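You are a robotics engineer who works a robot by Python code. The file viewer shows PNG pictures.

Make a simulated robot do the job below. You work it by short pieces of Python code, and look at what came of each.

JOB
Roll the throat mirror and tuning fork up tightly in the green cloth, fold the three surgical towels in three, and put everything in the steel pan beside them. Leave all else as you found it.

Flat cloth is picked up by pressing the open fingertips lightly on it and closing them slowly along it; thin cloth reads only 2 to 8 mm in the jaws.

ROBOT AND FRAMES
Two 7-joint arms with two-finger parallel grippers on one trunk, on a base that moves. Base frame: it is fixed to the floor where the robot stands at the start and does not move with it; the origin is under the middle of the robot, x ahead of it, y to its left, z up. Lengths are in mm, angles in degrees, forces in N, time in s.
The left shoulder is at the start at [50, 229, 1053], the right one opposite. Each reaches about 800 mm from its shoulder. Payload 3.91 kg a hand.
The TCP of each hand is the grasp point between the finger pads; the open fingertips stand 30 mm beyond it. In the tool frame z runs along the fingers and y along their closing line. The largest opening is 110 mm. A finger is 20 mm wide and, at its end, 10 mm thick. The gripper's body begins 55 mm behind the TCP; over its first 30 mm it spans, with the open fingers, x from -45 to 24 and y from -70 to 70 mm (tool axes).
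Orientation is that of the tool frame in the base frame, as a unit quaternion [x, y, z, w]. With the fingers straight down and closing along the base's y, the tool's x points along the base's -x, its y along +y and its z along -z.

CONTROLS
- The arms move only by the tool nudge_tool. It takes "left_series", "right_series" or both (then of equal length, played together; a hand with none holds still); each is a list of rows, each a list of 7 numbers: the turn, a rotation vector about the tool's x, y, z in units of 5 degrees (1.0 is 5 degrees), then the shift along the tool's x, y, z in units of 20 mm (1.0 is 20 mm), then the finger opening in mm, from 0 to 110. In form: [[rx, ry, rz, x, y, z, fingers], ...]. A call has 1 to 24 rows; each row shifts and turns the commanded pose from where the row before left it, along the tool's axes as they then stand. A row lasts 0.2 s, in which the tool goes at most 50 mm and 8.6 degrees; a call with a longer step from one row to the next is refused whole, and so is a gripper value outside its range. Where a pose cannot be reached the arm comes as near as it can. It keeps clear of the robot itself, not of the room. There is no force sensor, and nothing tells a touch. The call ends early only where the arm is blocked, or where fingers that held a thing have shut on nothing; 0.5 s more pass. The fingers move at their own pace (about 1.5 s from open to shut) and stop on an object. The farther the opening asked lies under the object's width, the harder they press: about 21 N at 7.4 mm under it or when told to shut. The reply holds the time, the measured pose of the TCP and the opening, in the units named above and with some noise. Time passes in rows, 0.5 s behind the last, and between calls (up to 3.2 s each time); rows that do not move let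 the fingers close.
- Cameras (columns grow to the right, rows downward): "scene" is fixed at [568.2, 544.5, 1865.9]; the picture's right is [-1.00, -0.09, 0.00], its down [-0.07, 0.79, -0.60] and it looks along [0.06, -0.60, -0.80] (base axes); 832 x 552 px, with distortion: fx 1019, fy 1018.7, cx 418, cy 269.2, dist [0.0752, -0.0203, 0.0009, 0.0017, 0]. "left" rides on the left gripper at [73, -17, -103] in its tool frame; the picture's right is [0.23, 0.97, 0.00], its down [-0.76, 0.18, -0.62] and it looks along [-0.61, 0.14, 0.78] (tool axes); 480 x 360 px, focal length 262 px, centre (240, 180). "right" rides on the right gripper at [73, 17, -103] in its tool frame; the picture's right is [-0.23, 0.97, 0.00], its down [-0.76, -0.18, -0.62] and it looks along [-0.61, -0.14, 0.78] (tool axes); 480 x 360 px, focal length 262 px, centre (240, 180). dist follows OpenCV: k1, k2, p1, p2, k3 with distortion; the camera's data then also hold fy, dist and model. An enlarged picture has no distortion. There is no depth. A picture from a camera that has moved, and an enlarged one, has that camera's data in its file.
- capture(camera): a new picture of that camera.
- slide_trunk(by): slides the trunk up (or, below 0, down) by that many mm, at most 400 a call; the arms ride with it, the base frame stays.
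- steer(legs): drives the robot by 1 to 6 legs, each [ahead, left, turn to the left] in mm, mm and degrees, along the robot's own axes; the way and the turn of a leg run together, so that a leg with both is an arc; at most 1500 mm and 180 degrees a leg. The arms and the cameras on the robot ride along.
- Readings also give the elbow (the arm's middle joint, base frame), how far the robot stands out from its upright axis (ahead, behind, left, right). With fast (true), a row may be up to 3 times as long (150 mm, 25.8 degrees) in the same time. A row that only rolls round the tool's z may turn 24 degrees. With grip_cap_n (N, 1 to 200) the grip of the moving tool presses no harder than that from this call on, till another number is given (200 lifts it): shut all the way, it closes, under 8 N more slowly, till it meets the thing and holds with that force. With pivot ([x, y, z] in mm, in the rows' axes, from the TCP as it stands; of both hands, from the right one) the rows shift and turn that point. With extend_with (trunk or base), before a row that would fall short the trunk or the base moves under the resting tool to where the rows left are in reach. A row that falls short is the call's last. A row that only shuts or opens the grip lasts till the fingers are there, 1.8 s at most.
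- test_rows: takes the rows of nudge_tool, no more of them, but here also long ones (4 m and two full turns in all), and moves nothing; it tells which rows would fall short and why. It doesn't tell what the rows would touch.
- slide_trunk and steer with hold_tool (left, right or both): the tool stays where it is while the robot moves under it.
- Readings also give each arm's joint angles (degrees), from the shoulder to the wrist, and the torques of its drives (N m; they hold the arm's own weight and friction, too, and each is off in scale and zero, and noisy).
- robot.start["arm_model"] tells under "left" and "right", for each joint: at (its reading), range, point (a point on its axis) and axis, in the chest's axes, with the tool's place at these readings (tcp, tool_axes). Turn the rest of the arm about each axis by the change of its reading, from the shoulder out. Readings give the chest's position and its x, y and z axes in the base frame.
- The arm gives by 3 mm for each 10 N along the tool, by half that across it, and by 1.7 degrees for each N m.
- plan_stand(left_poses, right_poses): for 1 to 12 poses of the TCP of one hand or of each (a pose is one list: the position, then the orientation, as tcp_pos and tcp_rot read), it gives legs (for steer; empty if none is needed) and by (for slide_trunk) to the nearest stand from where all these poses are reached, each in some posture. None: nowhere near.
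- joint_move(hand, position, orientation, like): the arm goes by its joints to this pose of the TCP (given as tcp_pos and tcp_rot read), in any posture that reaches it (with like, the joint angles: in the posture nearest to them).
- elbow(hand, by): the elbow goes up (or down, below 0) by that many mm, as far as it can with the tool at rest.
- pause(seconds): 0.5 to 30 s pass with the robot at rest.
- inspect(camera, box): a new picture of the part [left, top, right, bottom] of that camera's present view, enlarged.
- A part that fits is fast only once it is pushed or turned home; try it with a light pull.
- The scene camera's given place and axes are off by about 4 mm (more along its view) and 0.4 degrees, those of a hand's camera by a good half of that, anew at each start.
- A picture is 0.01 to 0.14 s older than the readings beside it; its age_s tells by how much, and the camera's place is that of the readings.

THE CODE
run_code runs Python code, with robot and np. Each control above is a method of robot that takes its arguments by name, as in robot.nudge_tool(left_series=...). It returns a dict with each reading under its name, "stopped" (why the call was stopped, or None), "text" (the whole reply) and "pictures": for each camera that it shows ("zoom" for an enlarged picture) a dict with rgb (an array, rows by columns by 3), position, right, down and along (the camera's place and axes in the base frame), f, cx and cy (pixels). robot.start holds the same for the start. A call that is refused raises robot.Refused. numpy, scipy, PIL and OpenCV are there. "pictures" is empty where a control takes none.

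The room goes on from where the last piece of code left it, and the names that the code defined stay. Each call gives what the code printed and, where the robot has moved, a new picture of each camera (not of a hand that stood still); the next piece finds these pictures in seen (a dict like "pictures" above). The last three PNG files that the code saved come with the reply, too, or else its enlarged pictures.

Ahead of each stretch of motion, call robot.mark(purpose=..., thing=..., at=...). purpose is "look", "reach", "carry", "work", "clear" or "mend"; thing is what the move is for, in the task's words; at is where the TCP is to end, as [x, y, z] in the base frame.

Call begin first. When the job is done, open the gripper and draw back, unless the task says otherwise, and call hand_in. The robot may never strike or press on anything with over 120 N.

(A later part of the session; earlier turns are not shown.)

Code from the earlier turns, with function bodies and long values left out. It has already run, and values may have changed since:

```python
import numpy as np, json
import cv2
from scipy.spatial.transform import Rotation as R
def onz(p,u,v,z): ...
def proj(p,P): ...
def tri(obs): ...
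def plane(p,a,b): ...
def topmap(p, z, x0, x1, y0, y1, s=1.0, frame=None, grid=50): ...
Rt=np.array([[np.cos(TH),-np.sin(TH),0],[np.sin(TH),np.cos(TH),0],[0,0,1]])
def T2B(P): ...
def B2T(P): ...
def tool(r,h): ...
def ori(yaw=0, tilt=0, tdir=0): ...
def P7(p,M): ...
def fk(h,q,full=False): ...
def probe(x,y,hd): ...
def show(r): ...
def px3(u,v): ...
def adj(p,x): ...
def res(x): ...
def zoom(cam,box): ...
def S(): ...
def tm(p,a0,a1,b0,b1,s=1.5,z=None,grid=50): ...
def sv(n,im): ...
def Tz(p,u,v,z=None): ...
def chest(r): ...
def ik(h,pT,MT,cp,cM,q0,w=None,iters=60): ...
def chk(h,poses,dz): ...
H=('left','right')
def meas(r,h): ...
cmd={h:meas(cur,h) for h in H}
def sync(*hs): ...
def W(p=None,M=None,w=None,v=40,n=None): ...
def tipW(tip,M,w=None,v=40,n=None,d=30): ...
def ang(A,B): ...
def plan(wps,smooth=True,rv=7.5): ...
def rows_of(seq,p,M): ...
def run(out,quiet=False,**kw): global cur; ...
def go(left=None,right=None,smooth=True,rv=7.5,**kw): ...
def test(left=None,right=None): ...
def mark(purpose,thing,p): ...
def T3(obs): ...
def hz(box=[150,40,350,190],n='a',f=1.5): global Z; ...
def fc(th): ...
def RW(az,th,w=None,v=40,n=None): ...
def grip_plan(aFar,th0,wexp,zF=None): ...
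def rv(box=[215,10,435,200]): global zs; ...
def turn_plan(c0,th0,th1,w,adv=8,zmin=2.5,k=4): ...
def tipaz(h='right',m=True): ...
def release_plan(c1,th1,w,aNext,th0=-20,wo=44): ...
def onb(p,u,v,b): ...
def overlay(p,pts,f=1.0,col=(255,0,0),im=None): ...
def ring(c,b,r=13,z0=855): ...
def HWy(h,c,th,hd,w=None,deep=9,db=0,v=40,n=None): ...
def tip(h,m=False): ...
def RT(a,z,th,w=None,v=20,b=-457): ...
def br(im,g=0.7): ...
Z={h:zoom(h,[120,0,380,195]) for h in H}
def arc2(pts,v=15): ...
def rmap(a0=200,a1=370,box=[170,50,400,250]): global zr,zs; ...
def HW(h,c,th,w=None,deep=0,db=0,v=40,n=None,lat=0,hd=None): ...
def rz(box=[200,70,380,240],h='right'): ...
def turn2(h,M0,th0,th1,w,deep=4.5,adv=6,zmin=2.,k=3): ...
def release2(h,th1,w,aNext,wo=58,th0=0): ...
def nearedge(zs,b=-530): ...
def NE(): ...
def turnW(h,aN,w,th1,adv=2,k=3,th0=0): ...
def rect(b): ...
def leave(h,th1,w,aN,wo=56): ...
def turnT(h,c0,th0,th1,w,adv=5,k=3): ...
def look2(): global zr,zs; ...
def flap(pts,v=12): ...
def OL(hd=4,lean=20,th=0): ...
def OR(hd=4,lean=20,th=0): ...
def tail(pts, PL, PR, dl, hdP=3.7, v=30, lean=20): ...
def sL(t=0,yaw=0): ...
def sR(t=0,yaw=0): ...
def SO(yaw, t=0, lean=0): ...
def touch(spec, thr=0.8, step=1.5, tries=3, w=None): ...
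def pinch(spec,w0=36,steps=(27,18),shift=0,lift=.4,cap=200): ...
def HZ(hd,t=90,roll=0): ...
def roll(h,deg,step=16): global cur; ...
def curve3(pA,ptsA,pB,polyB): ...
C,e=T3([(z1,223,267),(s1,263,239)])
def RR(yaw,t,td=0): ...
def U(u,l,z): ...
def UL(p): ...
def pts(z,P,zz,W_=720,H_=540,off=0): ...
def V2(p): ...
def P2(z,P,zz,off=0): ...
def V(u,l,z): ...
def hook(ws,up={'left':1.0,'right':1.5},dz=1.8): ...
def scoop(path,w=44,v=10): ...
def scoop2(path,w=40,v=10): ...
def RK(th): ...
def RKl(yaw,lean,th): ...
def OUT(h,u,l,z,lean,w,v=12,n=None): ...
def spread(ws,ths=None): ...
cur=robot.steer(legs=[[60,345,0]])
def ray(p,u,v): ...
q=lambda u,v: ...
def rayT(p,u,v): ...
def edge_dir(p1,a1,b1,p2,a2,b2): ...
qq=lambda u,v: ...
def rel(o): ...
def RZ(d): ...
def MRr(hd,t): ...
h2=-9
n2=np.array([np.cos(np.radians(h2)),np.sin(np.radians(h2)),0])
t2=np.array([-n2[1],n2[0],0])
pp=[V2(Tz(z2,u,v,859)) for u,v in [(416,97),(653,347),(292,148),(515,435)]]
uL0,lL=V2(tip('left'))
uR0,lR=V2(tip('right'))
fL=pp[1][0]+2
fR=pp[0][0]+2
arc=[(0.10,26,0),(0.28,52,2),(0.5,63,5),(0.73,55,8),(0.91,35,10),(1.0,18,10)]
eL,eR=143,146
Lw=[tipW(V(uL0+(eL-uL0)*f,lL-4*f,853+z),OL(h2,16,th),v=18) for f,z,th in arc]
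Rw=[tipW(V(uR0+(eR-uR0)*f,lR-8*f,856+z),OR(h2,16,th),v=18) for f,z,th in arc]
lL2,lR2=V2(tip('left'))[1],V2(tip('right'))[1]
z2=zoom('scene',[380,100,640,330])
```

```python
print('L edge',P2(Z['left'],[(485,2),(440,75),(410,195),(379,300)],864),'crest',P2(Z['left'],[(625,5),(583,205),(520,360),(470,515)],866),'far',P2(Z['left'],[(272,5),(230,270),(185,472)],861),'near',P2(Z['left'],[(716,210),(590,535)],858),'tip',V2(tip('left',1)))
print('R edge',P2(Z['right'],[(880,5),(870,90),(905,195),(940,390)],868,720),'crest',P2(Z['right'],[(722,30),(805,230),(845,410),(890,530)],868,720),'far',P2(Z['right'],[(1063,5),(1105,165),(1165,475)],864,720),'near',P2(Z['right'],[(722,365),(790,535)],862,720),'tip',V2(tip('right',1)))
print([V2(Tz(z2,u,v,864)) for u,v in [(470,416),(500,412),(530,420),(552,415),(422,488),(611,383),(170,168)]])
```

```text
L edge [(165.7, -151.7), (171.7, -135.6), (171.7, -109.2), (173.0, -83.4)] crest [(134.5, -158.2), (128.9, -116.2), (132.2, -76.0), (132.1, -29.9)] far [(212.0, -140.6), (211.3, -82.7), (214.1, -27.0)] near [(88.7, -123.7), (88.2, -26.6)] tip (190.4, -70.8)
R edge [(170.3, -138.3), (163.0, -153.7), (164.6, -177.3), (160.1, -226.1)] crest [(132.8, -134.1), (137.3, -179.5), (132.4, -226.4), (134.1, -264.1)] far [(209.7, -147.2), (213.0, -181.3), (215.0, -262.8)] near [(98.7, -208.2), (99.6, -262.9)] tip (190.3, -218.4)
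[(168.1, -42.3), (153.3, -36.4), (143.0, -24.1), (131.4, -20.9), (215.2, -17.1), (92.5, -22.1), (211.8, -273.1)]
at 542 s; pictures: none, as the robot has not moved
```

```python
spec={'left':[list(V(192,-72,856.5)),OL(h2,18,-3.5),n2],'right':[list(V(186,-219,859)),OR(h2,18,-3.5),n2]}
mark('work','blue surgical towel',V(156,-62,886))
touch(spec,thr=1.1,w=8)
def spread2(ws):
    out={}
    for h,O_ in (('left',OL),('right',OR)):
        c,M,u=spec[h];c=np.array(c)
        out[h]=[tipW(c-u*(w-8)/2,O_(h2,18,-np.degrees(1.3/(w+10))),w,n=1) for w in ws[h]]+[W(n=1)]
    return out
go(**spread2({'left':[16,24,32,40,48,56,64,72,79],'right':[14,21,28,35,42,49,56,62,68]}))
hz([80,0,420,255])
z2=zoom('scene',[380,100,640,330]);sv('b',z2['rgb'])
```

```text
give {'left': np.float64(0.7), 'right': np.float64(0.4)} {'left': np.float64(856.5), 'right': np.float64(859.0)}
give {'left': np.float64(1.7), 'right': np.float64(1.2)} {'left': np.float64(855.5), 'right': np.float64(858.0)}
t 546.4 left [145.9 -88.  885. ] err [ 0.8 -1.5  1. ] 0.7 w 77.0 q [74, 67, -93, 124, -92, 66, -44] tq [7.22, 0.7, 3.78, 1.22, 0.32, 0.09, 0.19]
t 546.4 right [ 119.9 -250.7  887.8] err [ 1.1 -0.8  1.3] 0.3 w 67.6 q [95, 15, -114, 118, -103, 51, 25] tq [9.58, -0.76, 3.53, 0.96, 0.12, -0.09, 0.14]
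at 546 s; pictures: scene, right, left, a.png, b.png
```

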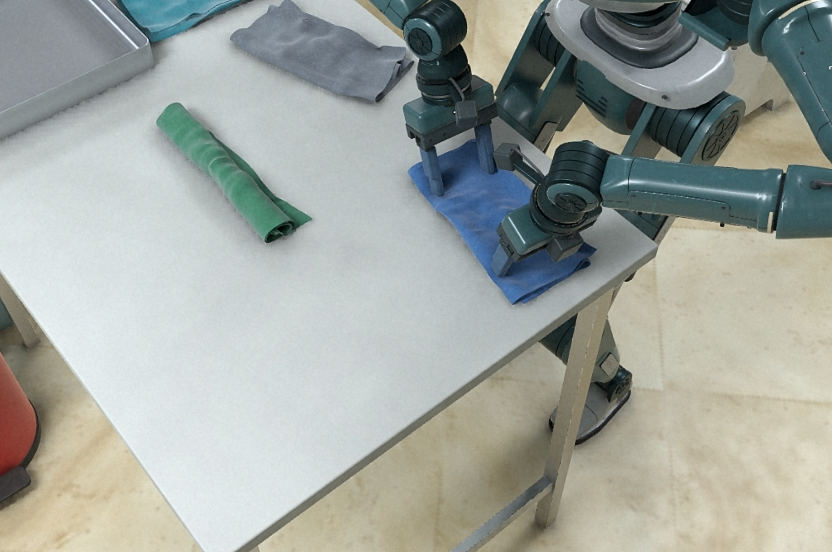

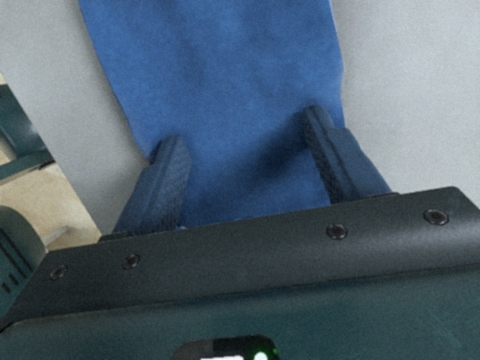

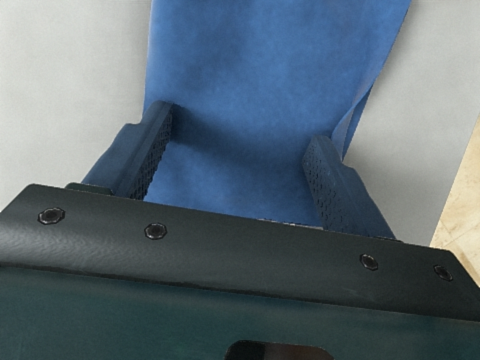

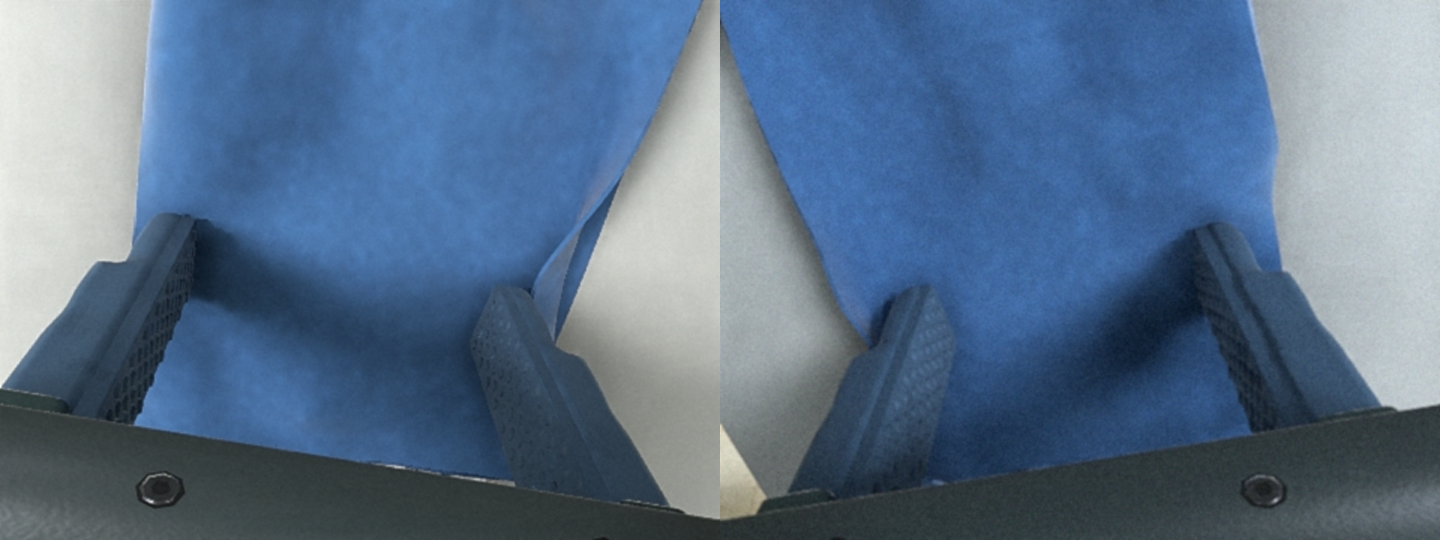

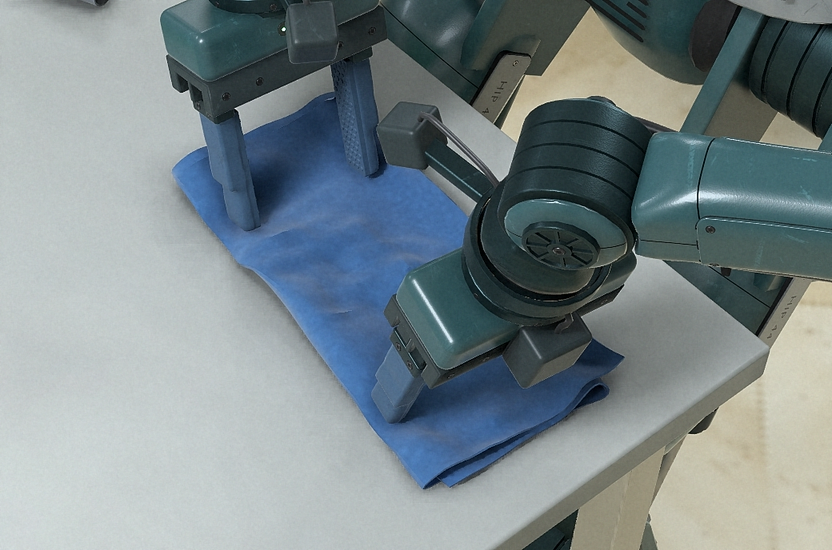

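```python
cands={}
for k,v in list(globals().items()):
    if isinstance(v,dict) and 'rgb' in v: cands[k]=v
    elif isinstance(v,dict):
        for k2,v2 in v.items():
            if isinstance(v2,dict) and 'rgb' in v2: cands[f'{k}.{k2}']=v2
good=[]
for k,p in cands.items():
    try:
        uv=proj(p,T2B(np.array([[305,-704,900],[610,-704,900],[610,-1010,900],[305,-1010,900.]])))
        h,w=p['rgb'].shape[:2];ins=((uv[:,0]>0)&(uv[:,0]<w)&(uv[:,1]>0)&(uv[:,1]<h)).sum()
        if ins>=2: good.append(k);print(k,ins,B2T(p['position']).round())
    except Exception as e: pass
ims=[cv2.resize(cands[k]['rgb'],(480,360)) for k in good[:6]]
while len(ims)%3: ims.append(np.zeros((360,480,3),np.uint8))
if ims: sv('a',np.vstack([np.hstack(ims[i:i+3]) for i in range(0,len(ims),3)]))
```

```text
Traceback (most recent call last):
  File "code274", line 5, in <module>
    for k2,v2 in v.items():
                 ~~~~~~~^^
RuntimeError: dictionary changed size during iteration
at 546 s; pictures: none, as the robot has not moved
```

```python
def findpics():
    c={}
    for k,v in list(globals().items()):
        if k=='cands': continue
        if isinstance(v,dict) and 'rgb' in v: c[k]=v
        elif isinstance(v,dict):
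            for k2,v2 in list(v.items()):
                if isinstance(v2,dict) and 'rgb' in v2: c[f'{k}.{k2}']=v2
    return c
cands=findpics();good=[]
for k,p in cands.items():
    try:
        uv=proj(p,T2B(np.array([[305,-704,900],[610,-704,900],[610,-1010,900],[305,-1010,900.]])))
        h_,w_=p['rgb'].shape[:2];ins=((uv[:,0]>0)&(uv[:,0]<w_)&(uv[:,1]>0)&(uv[:,1]<h_)).sum()
        if ins>=2: good.append(k);print(k,ins,B2T(p['position']).round())
    except Exception as e: pass
ims=[cv2.resize(cands[k]['rgb'],(480,360)) for k in good[:6]]
while len(ims)%3: ims.append(np.zeros((360,480,3),np.uint8))
if ims: sv('a',np.vstack([np.hstack(ims[i:i+3]) for i in range(0,len(ims),3)]))
```

```text
v.PP.right 2 [ 191. -503. 1042.]
v.ze 2 [ 190. -214. 1017.]
PP.right 2 [ 191. -503. 1042.]
ze 2 [ 190. -214. 1017.]
at 546 s; pictures: a.png
```

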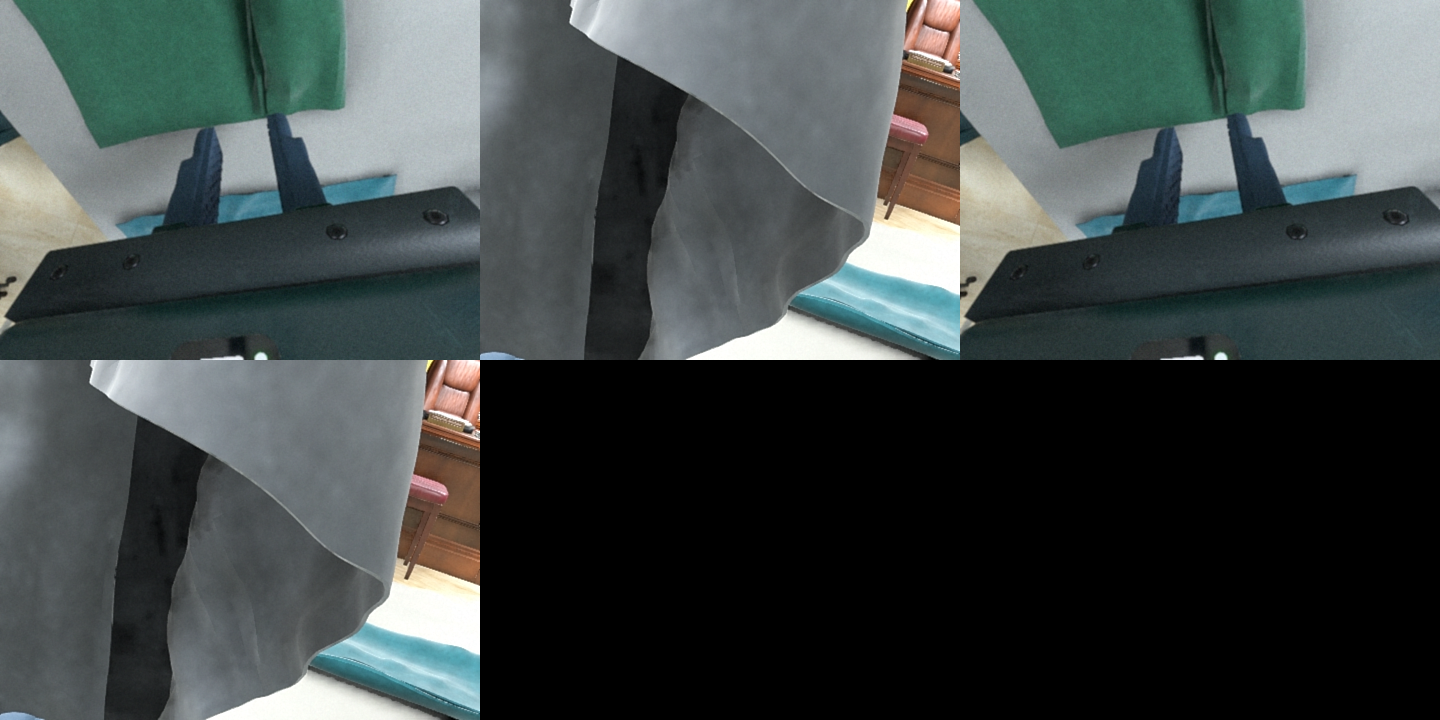

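```python
pl=robot.capture(camera='left')['pictures']['left'];pT,MT=meas(cur,'left')
camrel=dict(pos=MT.T@(B2T(pl['position'])-pT),**{k:MT.T@(Rt.T@np.array(pl[k])) for k in('right','down','along')})
def synth(tcp,M):
    return dict(position=T2B(np.array(tcp)+M@camrel['pos']),**{k:Rt@(M@camrel[k]) for k in('right','down','along')},f=pl['f'],cx=pl['cx'],cy=pl['cy'])
c1=synth([284.4,-69.7,1044.9],HZ(-52,72));c2=synth([255.1,-97.2,1045.9],HZ(-38,80))
k1=lambda u,v:(200+u/3.43,v/3.43);k2=lambda u,v:(130+u/3.2,v/3.2)
print('c1 rim NL,NR',[Tz(c1,*k1(u,v),902)[:2].round() for u,v in [(692,168),(812,57),(740,0)]],'foot NL,FL',[Tz(c1,*k1(u,v),855)[:2].round() for u,v in [(648,219),(305,3)]])
print('c2 rim NL,NR,FR',[Tz(c2,u,v,902)[:2].round() for u,v in [(428,115),(472,95),(383,42)]],Tz(c2,*k2(812,135),902).round(),'floor FR',Tz(c2,*k2(800,172),856).round())
s=S();zp=zoom('scene',[0,0,200,140]);sv('a',zp['rgb'])
```

```text
c1 rim NL,NR [array([ 315., -699.]), array([  321., -1018.]), array([  403., -1058.])] foot NL,FL [array([ 320., -720.]), array([ 631., -716.])]
c2 rim NL,NR,FR [array([ 310., -688.]), array([ 310., -974.]), array([ 618., -988.])] [ 617. -990.  902.] floor FR [  627. -1037.   856.]
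at 546 s; pictures: a.png
```

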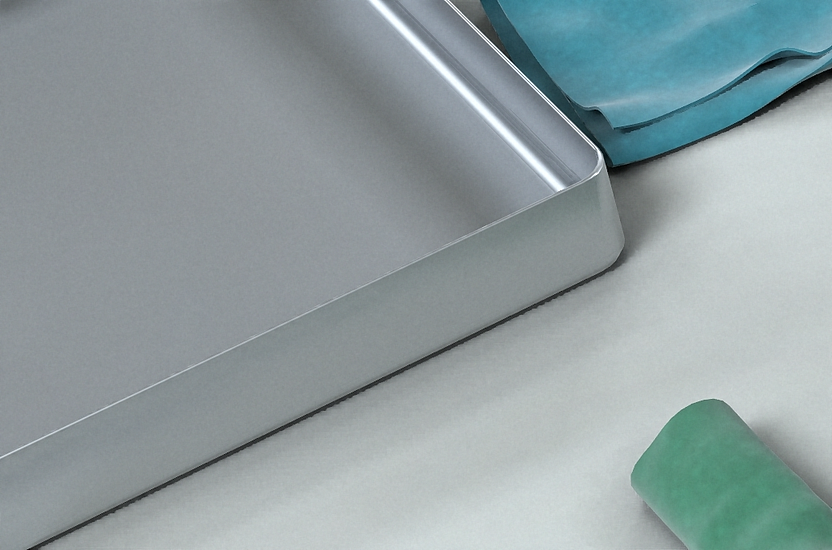

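```python
print('foot',[Tz(zp,u,v,855)[:2].round().tolist() for u,v in [(600,271),(300,414),(30,545),(624,245)]])
for z in (895,900,905): print(z,'left rim',[Tz(zp,u,v,z)[:2].round().tolist() for u,v in [(580,180),(300,316),(2,457)]],'near rim',[Tz(zp,u,v,z)[:2].round().tolist() for u,v in [(597,147),(520,72),(450,2)]])
print('teal',[Tz(zp,u,v,858)[:2].round().tolist() for u,v in [(613,167),(482,5),(830,85)]])
```

```text
foot [[324.0, -710.0], [447.0, -713.0], [552.0, -714.0], [309.0, -717.0]]
895 left rim [[321.0, -713.0], [435.0, -713.0], [549.0, -715.0]] near rim [[306.0, -725.0], [306.0, -781.0], [305.0, -835.0]]
900 left rim [[323.0, -707.0], [437.0, -707.0], [550.0, -709.0]] near rim [[309.0, -719.0], [308.0, -775.0], [307.0, -829.0]]
905 left rim [[325.0, -701.0], [438.0, -701.0], [551.0, -703.0]] near rim [[311.0, -713.0], [311.0, -769.0], [310.0, -822.0]]
teal [[290.0, -755.0], [279.0, -873.0], [200.0, -742.0]]
at 546 s; pictures: none, as the robot has not moved
```

```python
def RKh(hd,th=0,lean=0,yaw=180): return RZ(hd)@R.from_rotvec([0,-np.radians(th),0]).as_matrix()@R.from_rotvec([np.radians(lean),0,0]).as_matrix()@ori(yaw)
Lw=[tipW(tip('left')+[0,2,16],cmd['left'][1],v=14),tipW(V(153,-58,897),RKh(h2,2,-9,135),44),tipW(V(153,-50,886),RKh(h2,4),44)]
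Rw=[tipW(tip('right')+[0,-2,16],cmd['right'][1],v=14),tipW(V(156,-234,900),RKh(h2,2,9,225),44),tipW(V(156,-242,889),RKh(h2,4),44)]
test(Lw,Rw)
mark('reach','blue surgical towel',V(153,-50,886))
go(left=Lw,right=Rw,rv=8.3)
hz([80,0,420,255])
z2=zoom('scene',[380,100,640,330]);sv('b',z2['rgb'])
```

```text
every row is in reach
t 549.7 left [141.8 -73.8 915.4] err [ 0.5 -0.8 -0.5] 0.2 w 43.9 q [80, 63, -92, 133, -104, 83, 62] tq [8.49, -0.36, 4.94, 0.54, -0.13, -0.22, 0.07]
t 549.7 right [ 113.8 -263.8  918.3] err [-0.4 -0.7 -0.6] 0.4 w 43.6 q [101, 6, -110, 114, -92, 71, 116] tq [10.6, 0.16, 4.64, -0.81, -0.32, 0.21, 0.02]
at 550 s; pictures: scene, right, left, a.png, b.png
```

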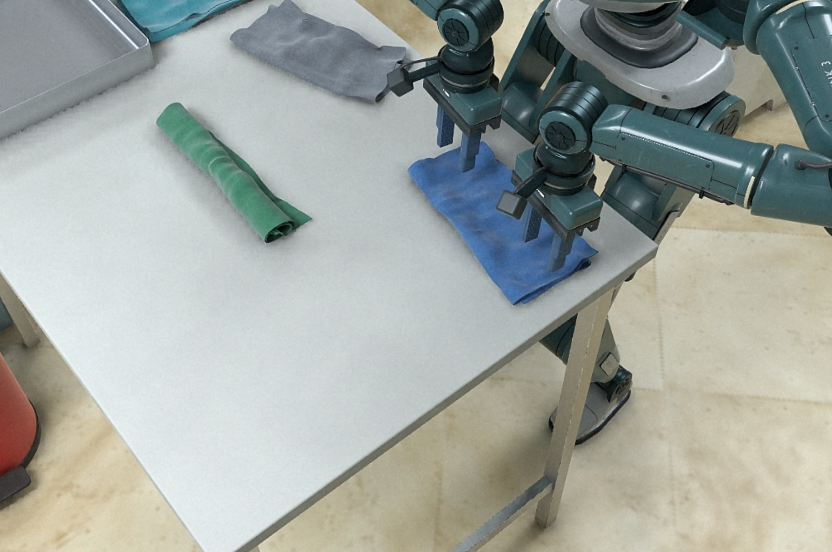

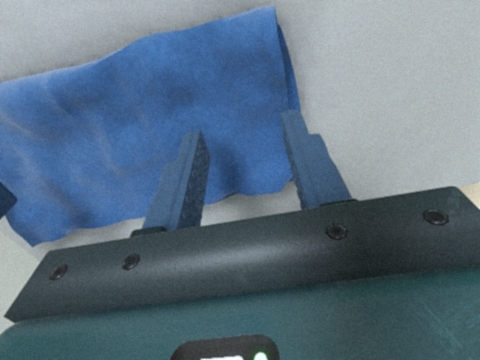

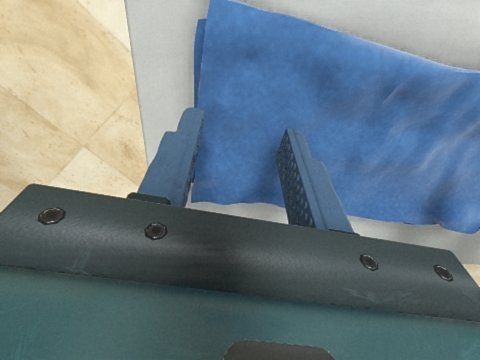

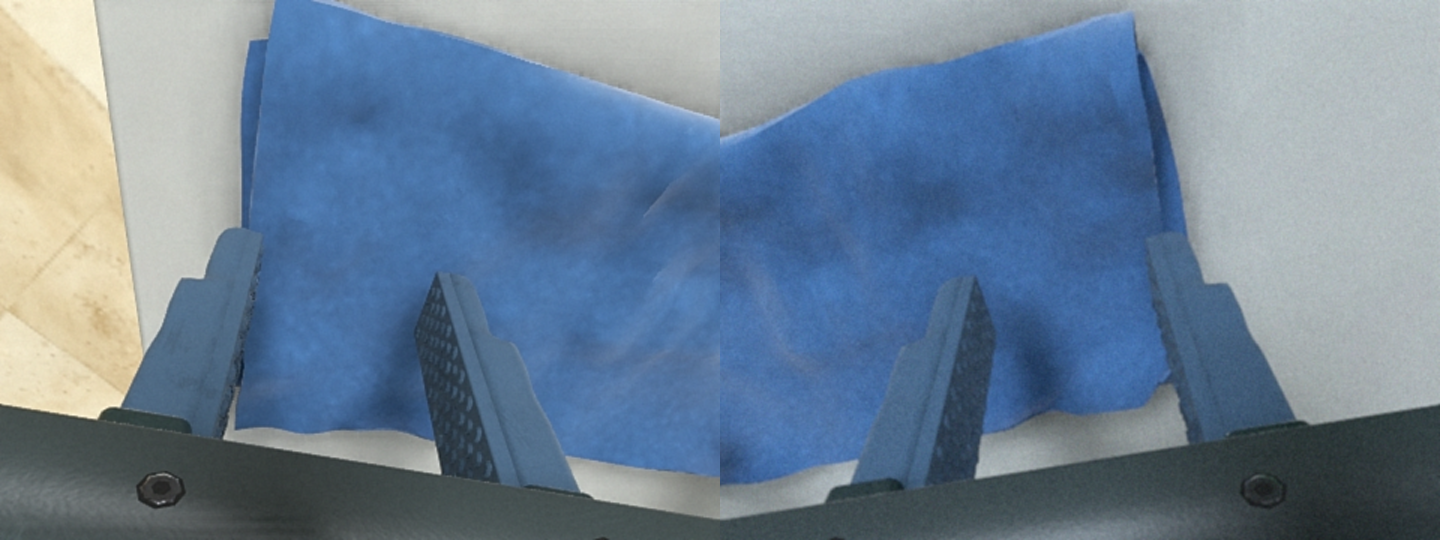

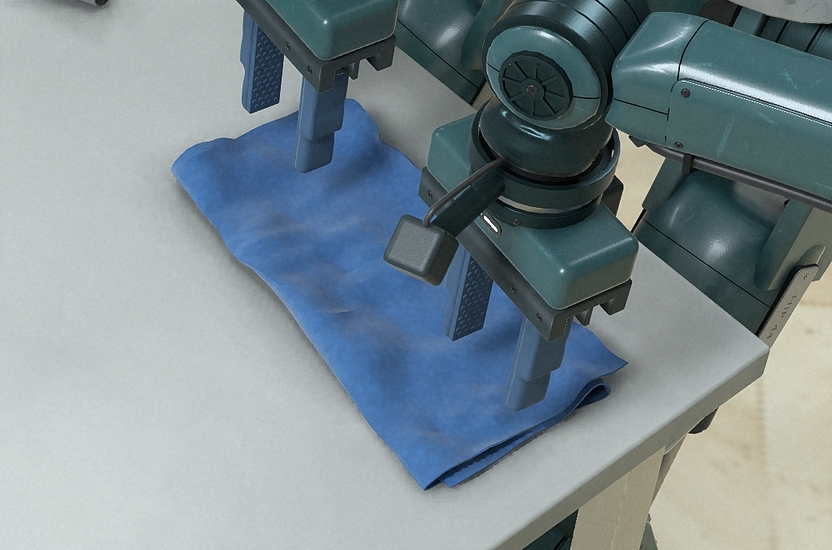

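```python
print('L top end',P2(Z['left'],[(274,2),(260,110),(250,222),(236,427)],863),'under',P2(Z['left'],[(248,42),(241,150),(241,222)],857),'near',P2(Z['left'],[(400,432),(700,472)],862),'far',P2(Z['left'],[(450,36),(715,117)],861),'tip',V2(tip('left',1)))
print('R top end',P2(Z['right'],[(1133,12),(1150,130),(1163,228),(1168,375)],866,720),'under',P2(Z['right'],[(1143,55),(1172,150),(1186,228)],861,720),'near',P2(Z['right'],[(1140,405),(1000,428),(725,483)],864,720),'far',P2(Z['right'],[(1000,48),(725,135)],864,720),'tip',V2(tip('right',1)))
```

```text
L top end [(213.5, -21.6), (189.6, -21.7), (159.4, -23.2), (81.3, -28.6)] under [(203.5, -16.0), (177.1, -17.6), (156.6, -20.2)] near [(90.9, -89.4), (95.9, -215.3)] far [(216.3, -65.3), (214.7, -141.9)] tip (153.6, -50.8)
R top end [(212.1, -272.3), (185.1, -272.7), (157.7, -272.7), (105.6, -268.0)] under [(202.2, -273.9), (177.5, -278.4), (154.3, -280.0)] near [(93.3, -256.6), (94.0, -203.6), (90.6, -85.0)] far [(212.2, -238.8), (209.6, -159.4)] tip (155.9, -242.8)
at 550 s; pictures: none, as the robot has not moved
```

```python
MK=RKh(h2,3)
spec={'left':[list(V(152,-52.5,853.5)),MK,-t2],'right':[list(V(154,-243.5,856.5)),MK,t2]}
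mark('reach','blue surgical towel',V(150,-70,885))
touch(spec,thr=1.6,w=44)
def pinch3(spec,w0=44,steps=(35,26,17),lift=.5):
    out={}
    for h,(c,M,u) in spec.items():
        c=np.array(c,float)
        out[h]=[tipW(c+u*(w0-w)/2,M,w,n=1) for w in steps]+[tipW(c+u*(w0-9)/2,M,0,n=1),tipW(c+u*(w0-7)/2+[0,0,lift],M,0,n=1),W(n=1)]
    return go(**out,grip_cap_n=200)
pinch3(spec)
hz([120,0,400,210])
z2=zoom('scene',[380,100,640,330]);sv('b',z2['rgb'])
```

```text
give {'left': np.float64(0.6), 'right': np.float64(0.3)} {'left': np.float64(853.5), 'right': np.float64(856.5)}
give {'left': np.float64(1.5), 'right': np.float64(1.0)} {'left': np.float64(852.5), 'right': np.float64(855.5)}
give {'left': np.float64(2.3), 'right': np.float64(1.9)} {'left': np.float64(851.5), 'right': np.float64(854.5)}
t 553.4 left [138.  -94.6 883.6] err [ 0.6 -1.   1.6] 0.3 w 10.0 q [75, 58, -94, 131, -110, 81, 66] tq [6.75, -0.18, 3.31, 1.23, 0.1, -0.52, 0.16]
t 553.4 right [ 115.3 -246.6  886.6] err [-0.1 -0.6  1.6] 0.2 w 10.1 q [96, 2, -112, 109, -94, 69, 116] tq [9.77, -0.22, 3.82, -0.17, -0.33, -0.18, 0.1]
at 553 s; pictures: scene, right, left, a.png, b.png
```

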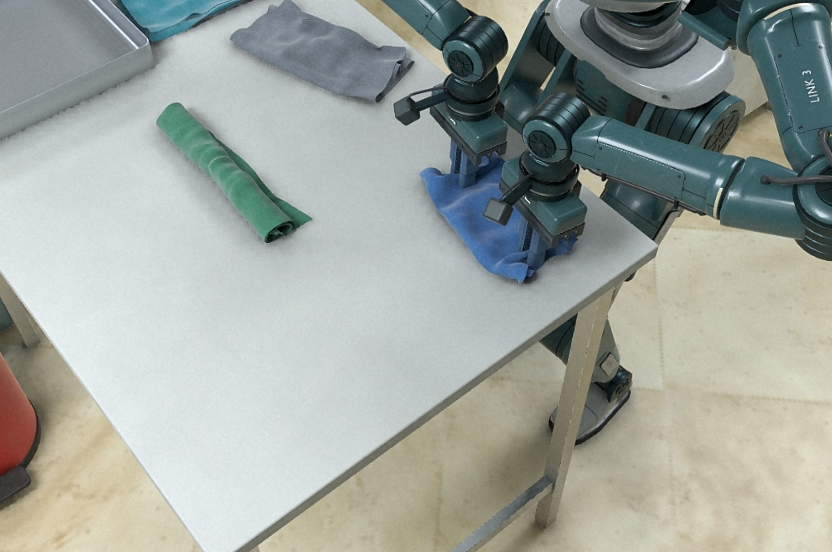

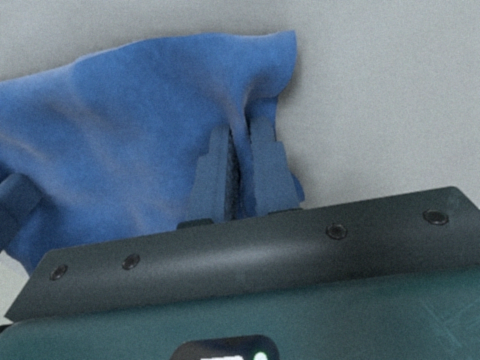

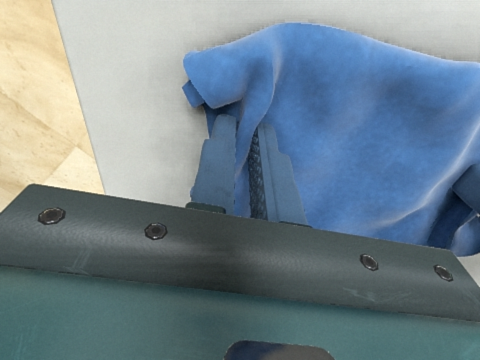

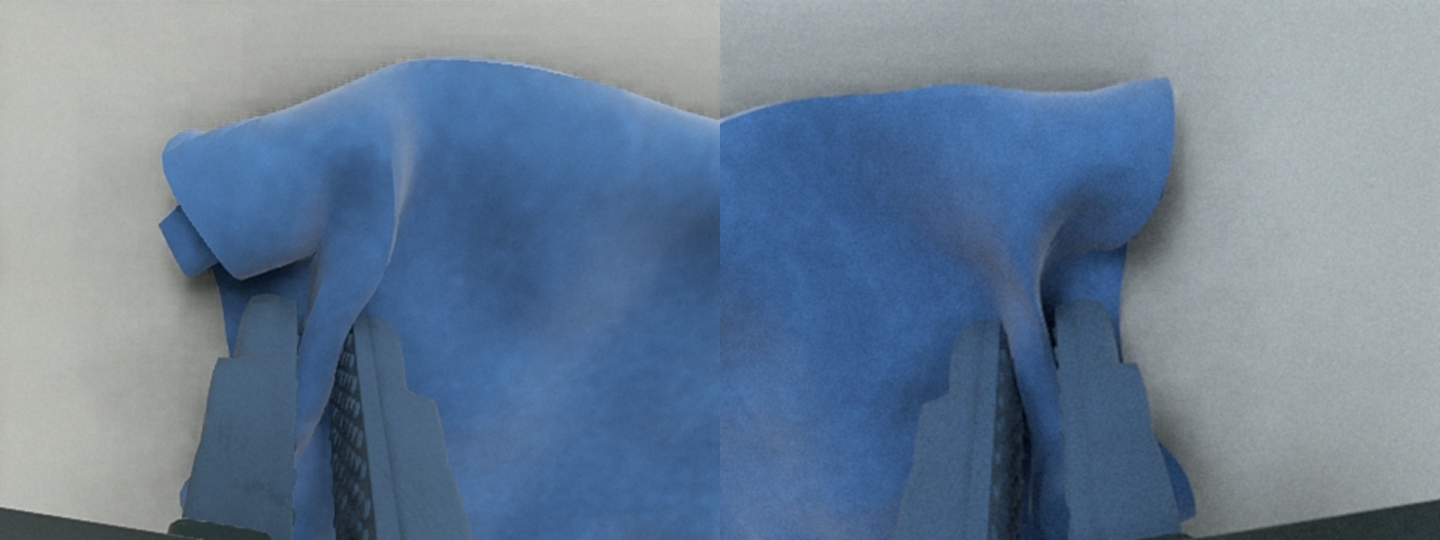

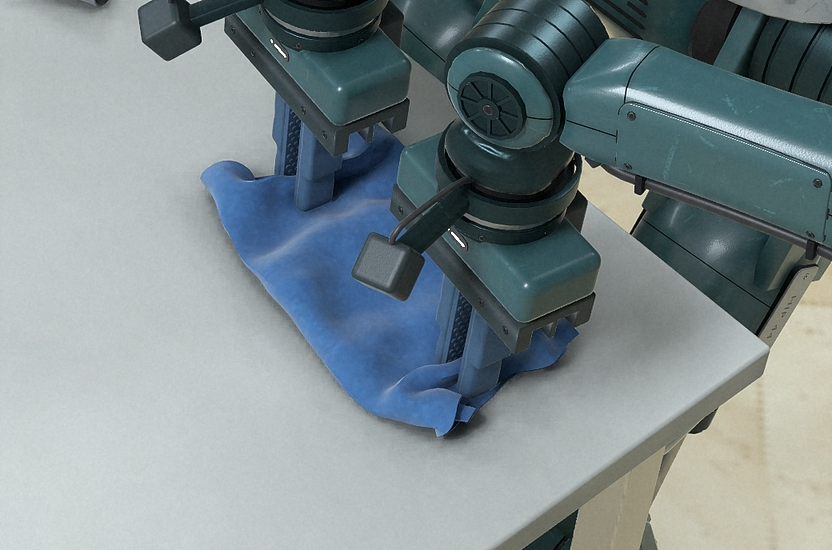

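```python
def duo(c,hd,th,sp,v=25,w=None,n=None,dz=3):
    tt=np.array([-np.sin(np.radians(hd)),np.cos(np.radians(hd)),0]);c=np.array(c,float);M=RKh(hd,th)
    return tipW(c+tt*sp/2,M,w,v,n),tipW(c-tt*sp/2+[0,0,dz],M,w,v,n)
def goduo(ps,**kw):
    return go(left=[p[0] for p in ps],right=[p[1] for p in ps],**kw)
c0=(tip('left')+tip('right'))/2;c0[2]=tip('left')[2];sp=np.linalg.norm((tip('left')-tip('right'))[:2]);print(c0,sp)
ps=[duo(c0+[0,0,20],h2,3,sp,v=12),duo(c0+[25,-20,85],-6,5,sp,v=22)]
mark('carry','blue surgical towel',ps[-1][0]['p'])
goduo(ps)
z2=zoom('scene',[340,80,620,320]);sv('b',z2['rgb'])
```

```text
[ 127.96401529 -170.11234756  852.        ] 154.01298646542767
t 555.1 left [ 158.6 -114.2  966.8] err [ 0.2 -0.9 -0.1] 0.3 w 9.8 q [86, 54, -87, 130, -97, 89, 70] tq [9.59, -0.97, 5.47, -0.17, -0.17, -0.26, 0.09]
t 555.1 right [ 142.7 -266.7  970. ] err [ 0.4 -0.3  0.1] 0.1 w 10.1 q [105, 10, -104, 112, -85, 76, 106] tq [11.81, 0.78, 5.06, -1.3, -0.24, 0.22, 0.06]
at 555 s; pictures: scene, right, left, b.png
```

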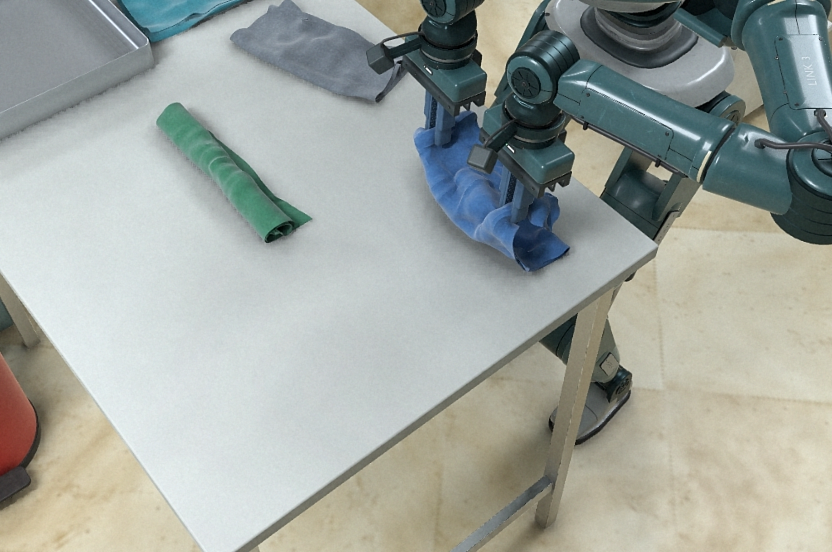

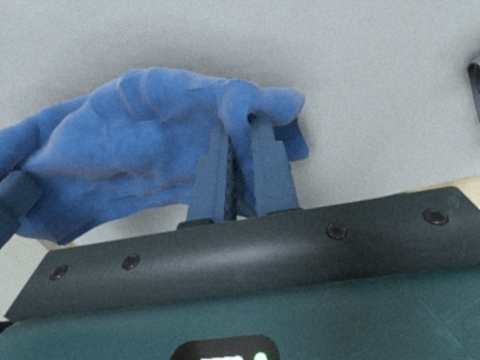

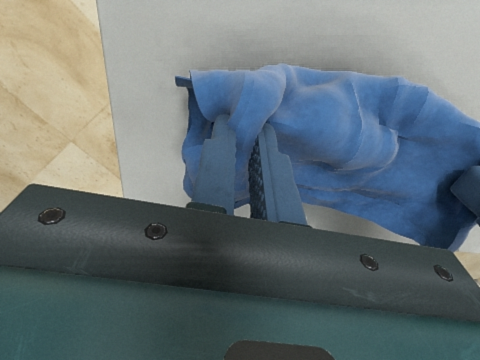

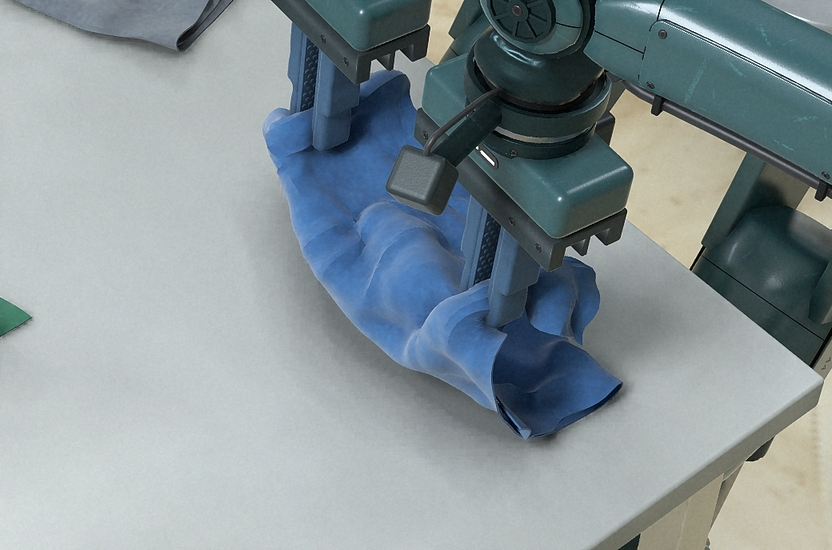

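```python
z2=zoom('scene',[470,170,600,285]);sv('b',z2['rgb'])
hz([100,30,400,255])
print([V2(Tz(z2,u,v,858)) for u,v in [(400,480),(600,390)]])
```

```text
[(162.5, -50.9), (99.9, -48.4)]
at 556 s; pictures: b.png, a.png
```

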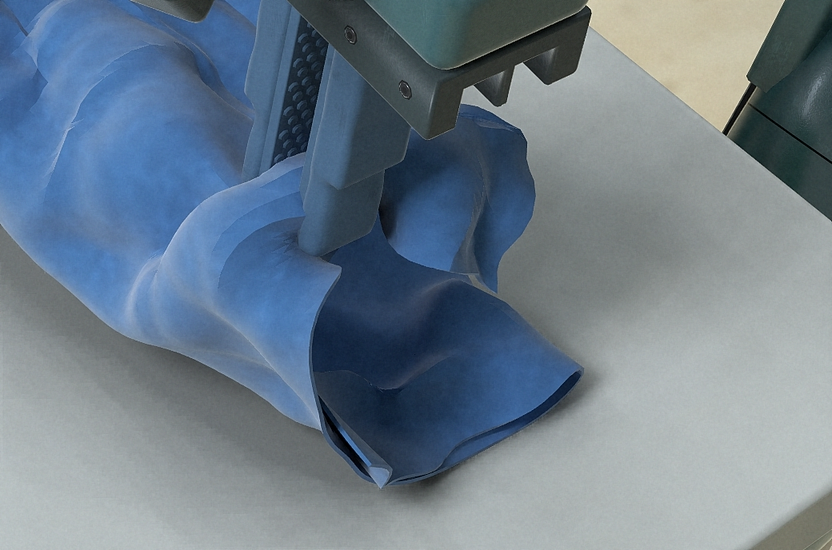

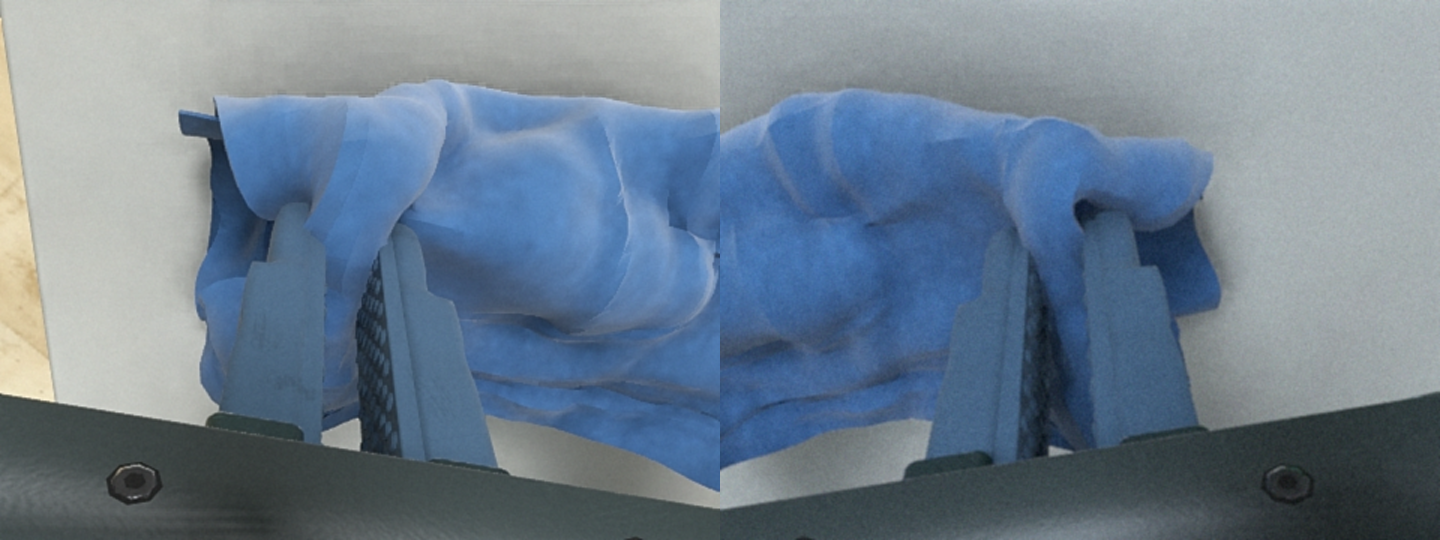

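```python
s=S(); sv('s',cv2.resize(s['rgb'],None,fx=1.5,fy=1.5,interpolation=cv2.INTER_CUBIC))
uv=proj(s,[T2B([130,-170,880])]);print(uv)
z=zoom('scene',[uv[0,0]-130,uv[0,1]-90,uv[0,0]+130,uv[0,1]+90]);sv('z',z['rgb'])
c={h:robot.capture(camera=h)['pictures'][h] for h in H}
sv('h',np.hstack([cv2.resize(c[h]['rgb'],None,fx=1.5,fy=1.5,interpolation=cv2.INTER_CUBIC) for h in H]))
show(cur)
```

```text
[[494.65829197 206.35617964]]
t 555.1 stopped None
left [ 158.6 -114.2  966.8] z-axis [ 0.08 -0.01 -1.  ] x-axis [ 0.99 -0.11  0.09] w 9.8 q [85.8, 53.9, -87.0, 130.2, -96.7, 89.4, 70.4]
right [ 142.7 -266.7  970. ] z-axis [ 0.09 -0.01 -1.  ] x-axis [ 0.99 -0.11  0.09] w 10.1 q [104.7, 9.5, -104.0, 111.6, -85.3, 75.7, 105.9]
base [-197.6 -294.7] 44.5 chest z 1163.9
at 556 s; pictures: s.png, z.png, h.png
```

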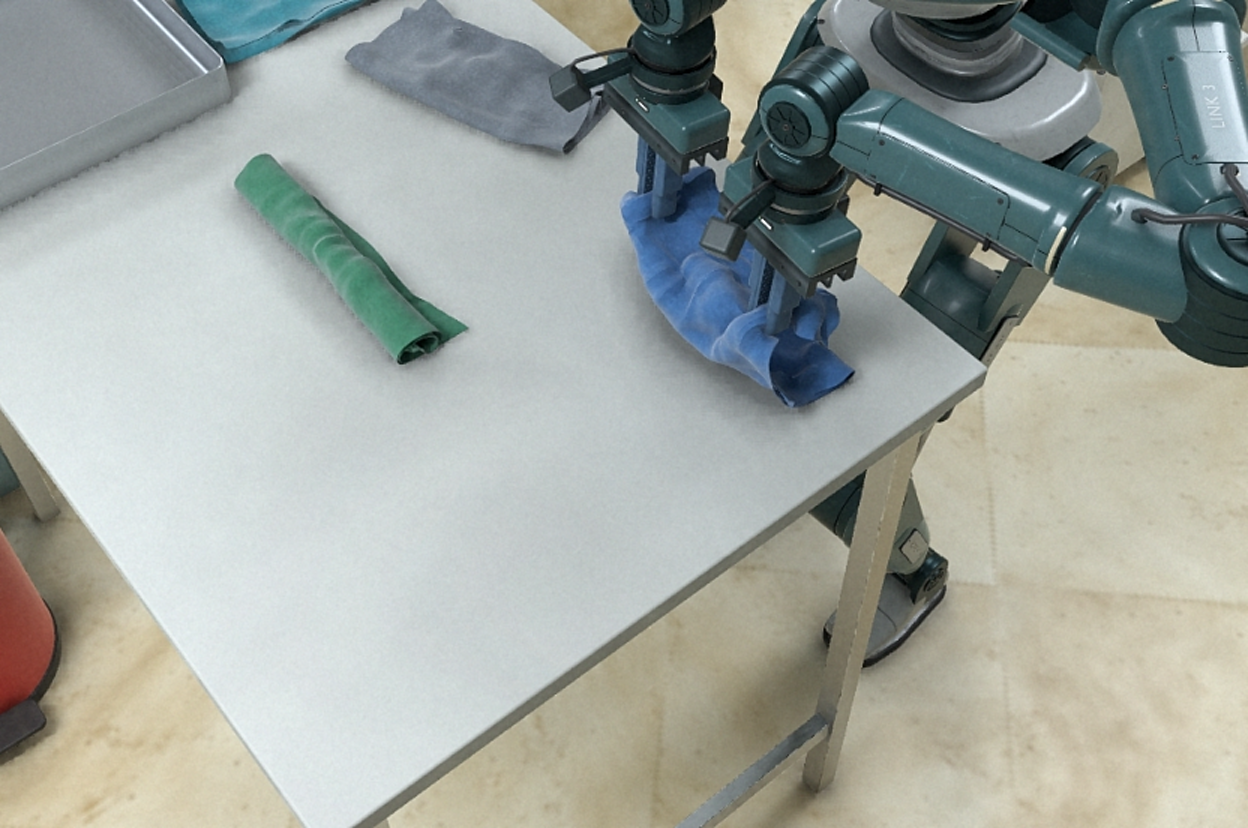

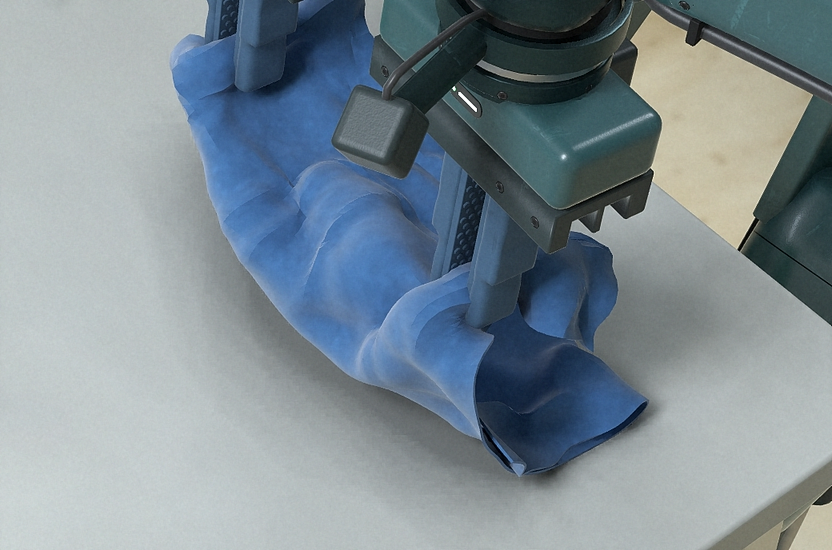

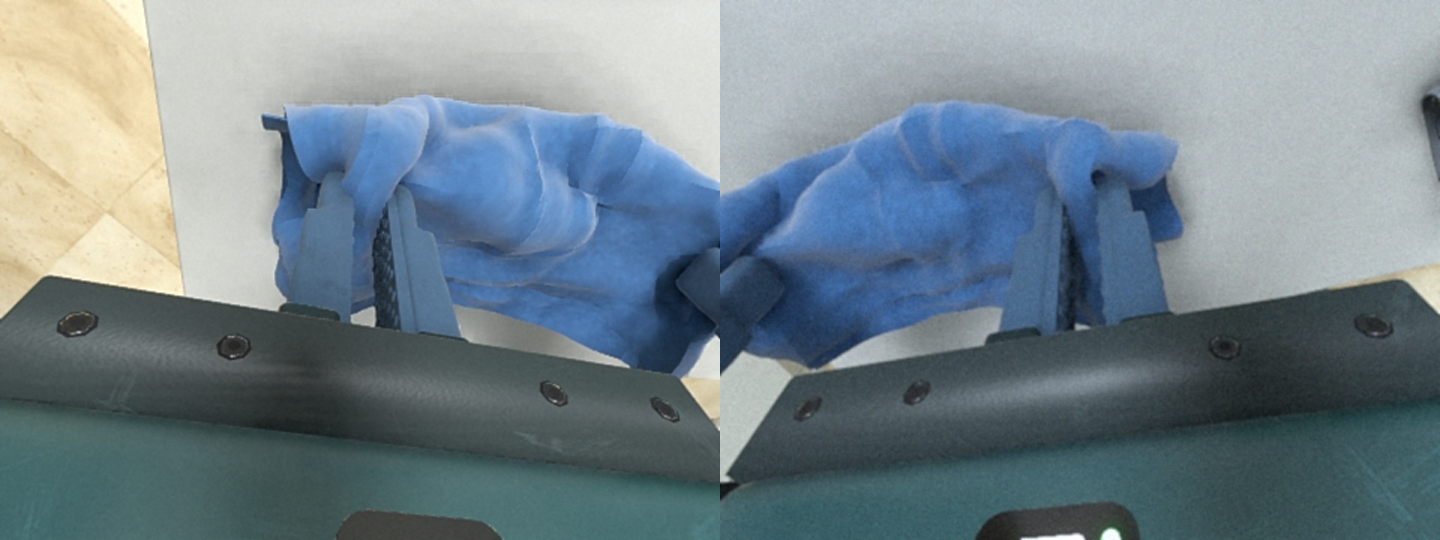

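```python
cc=(tip('left')+tip('right'))/2-[0,0,1.5];print(cc,V2(cc))
l0=V2(cc)[1]
mark('mend','blue towel',V(163,l0,896))
goduo([duo(V(186,l0,912),-7,5,154,v=14),duo(V(180,l0,888),-8,4,154,v=14),duo(V(165,l0,868),-8,3,154,v=12)],quiet=True)
def look(c=(130,-170,860),wx=130,wy=90):
    global Zs,C
    s=S();uv=proj(s,[T2B(list(c))])[0]
    Zs=zoom('scene',[max(0,uv[0]-wx),max(0,uv[1]-wy),min(832,uv[0]+wx),min(552,uv[1]+wy)]);sv('z',Zs['rgb'])
    C={h:robot.capture(camera=h)['pictures'][h] for h in H}
    sv('h',np.hstack([cv2.resize(C[h]['rgb'],None,fx=1.5,fy=1.5,interpolation=cv2.INTER_CUBIC) for h in H]))
look();show(cur)
```

```text
[ 152.96401529 -190.11234756  937.        ] (180.8, -163.8)
t 557.5 stopped None
left [ 146.6 -112.2  897.2] z-axis [ 0.06 -0.01 -1.  ] x-axis [ 0.99 -0.14  0.06] w 9.8 q [76.9, 54.2, -92.6, 129.4, -107.3, 83.2, 68.7]
right [ 125.4 -264.4  900.1] z-axis [ 0.05 -0.01 -1.  ] x-axis [ 0.99 -0.13  0.05] w 10.1 q [97.5, 6.7, -110.8, 111.3, -92.9, 69.9, 111.7]
base [-197.6 -294.7] 44.5 chest z 1165.1
at 557 s; pictures: scene, right, left, z.png, h.png
```

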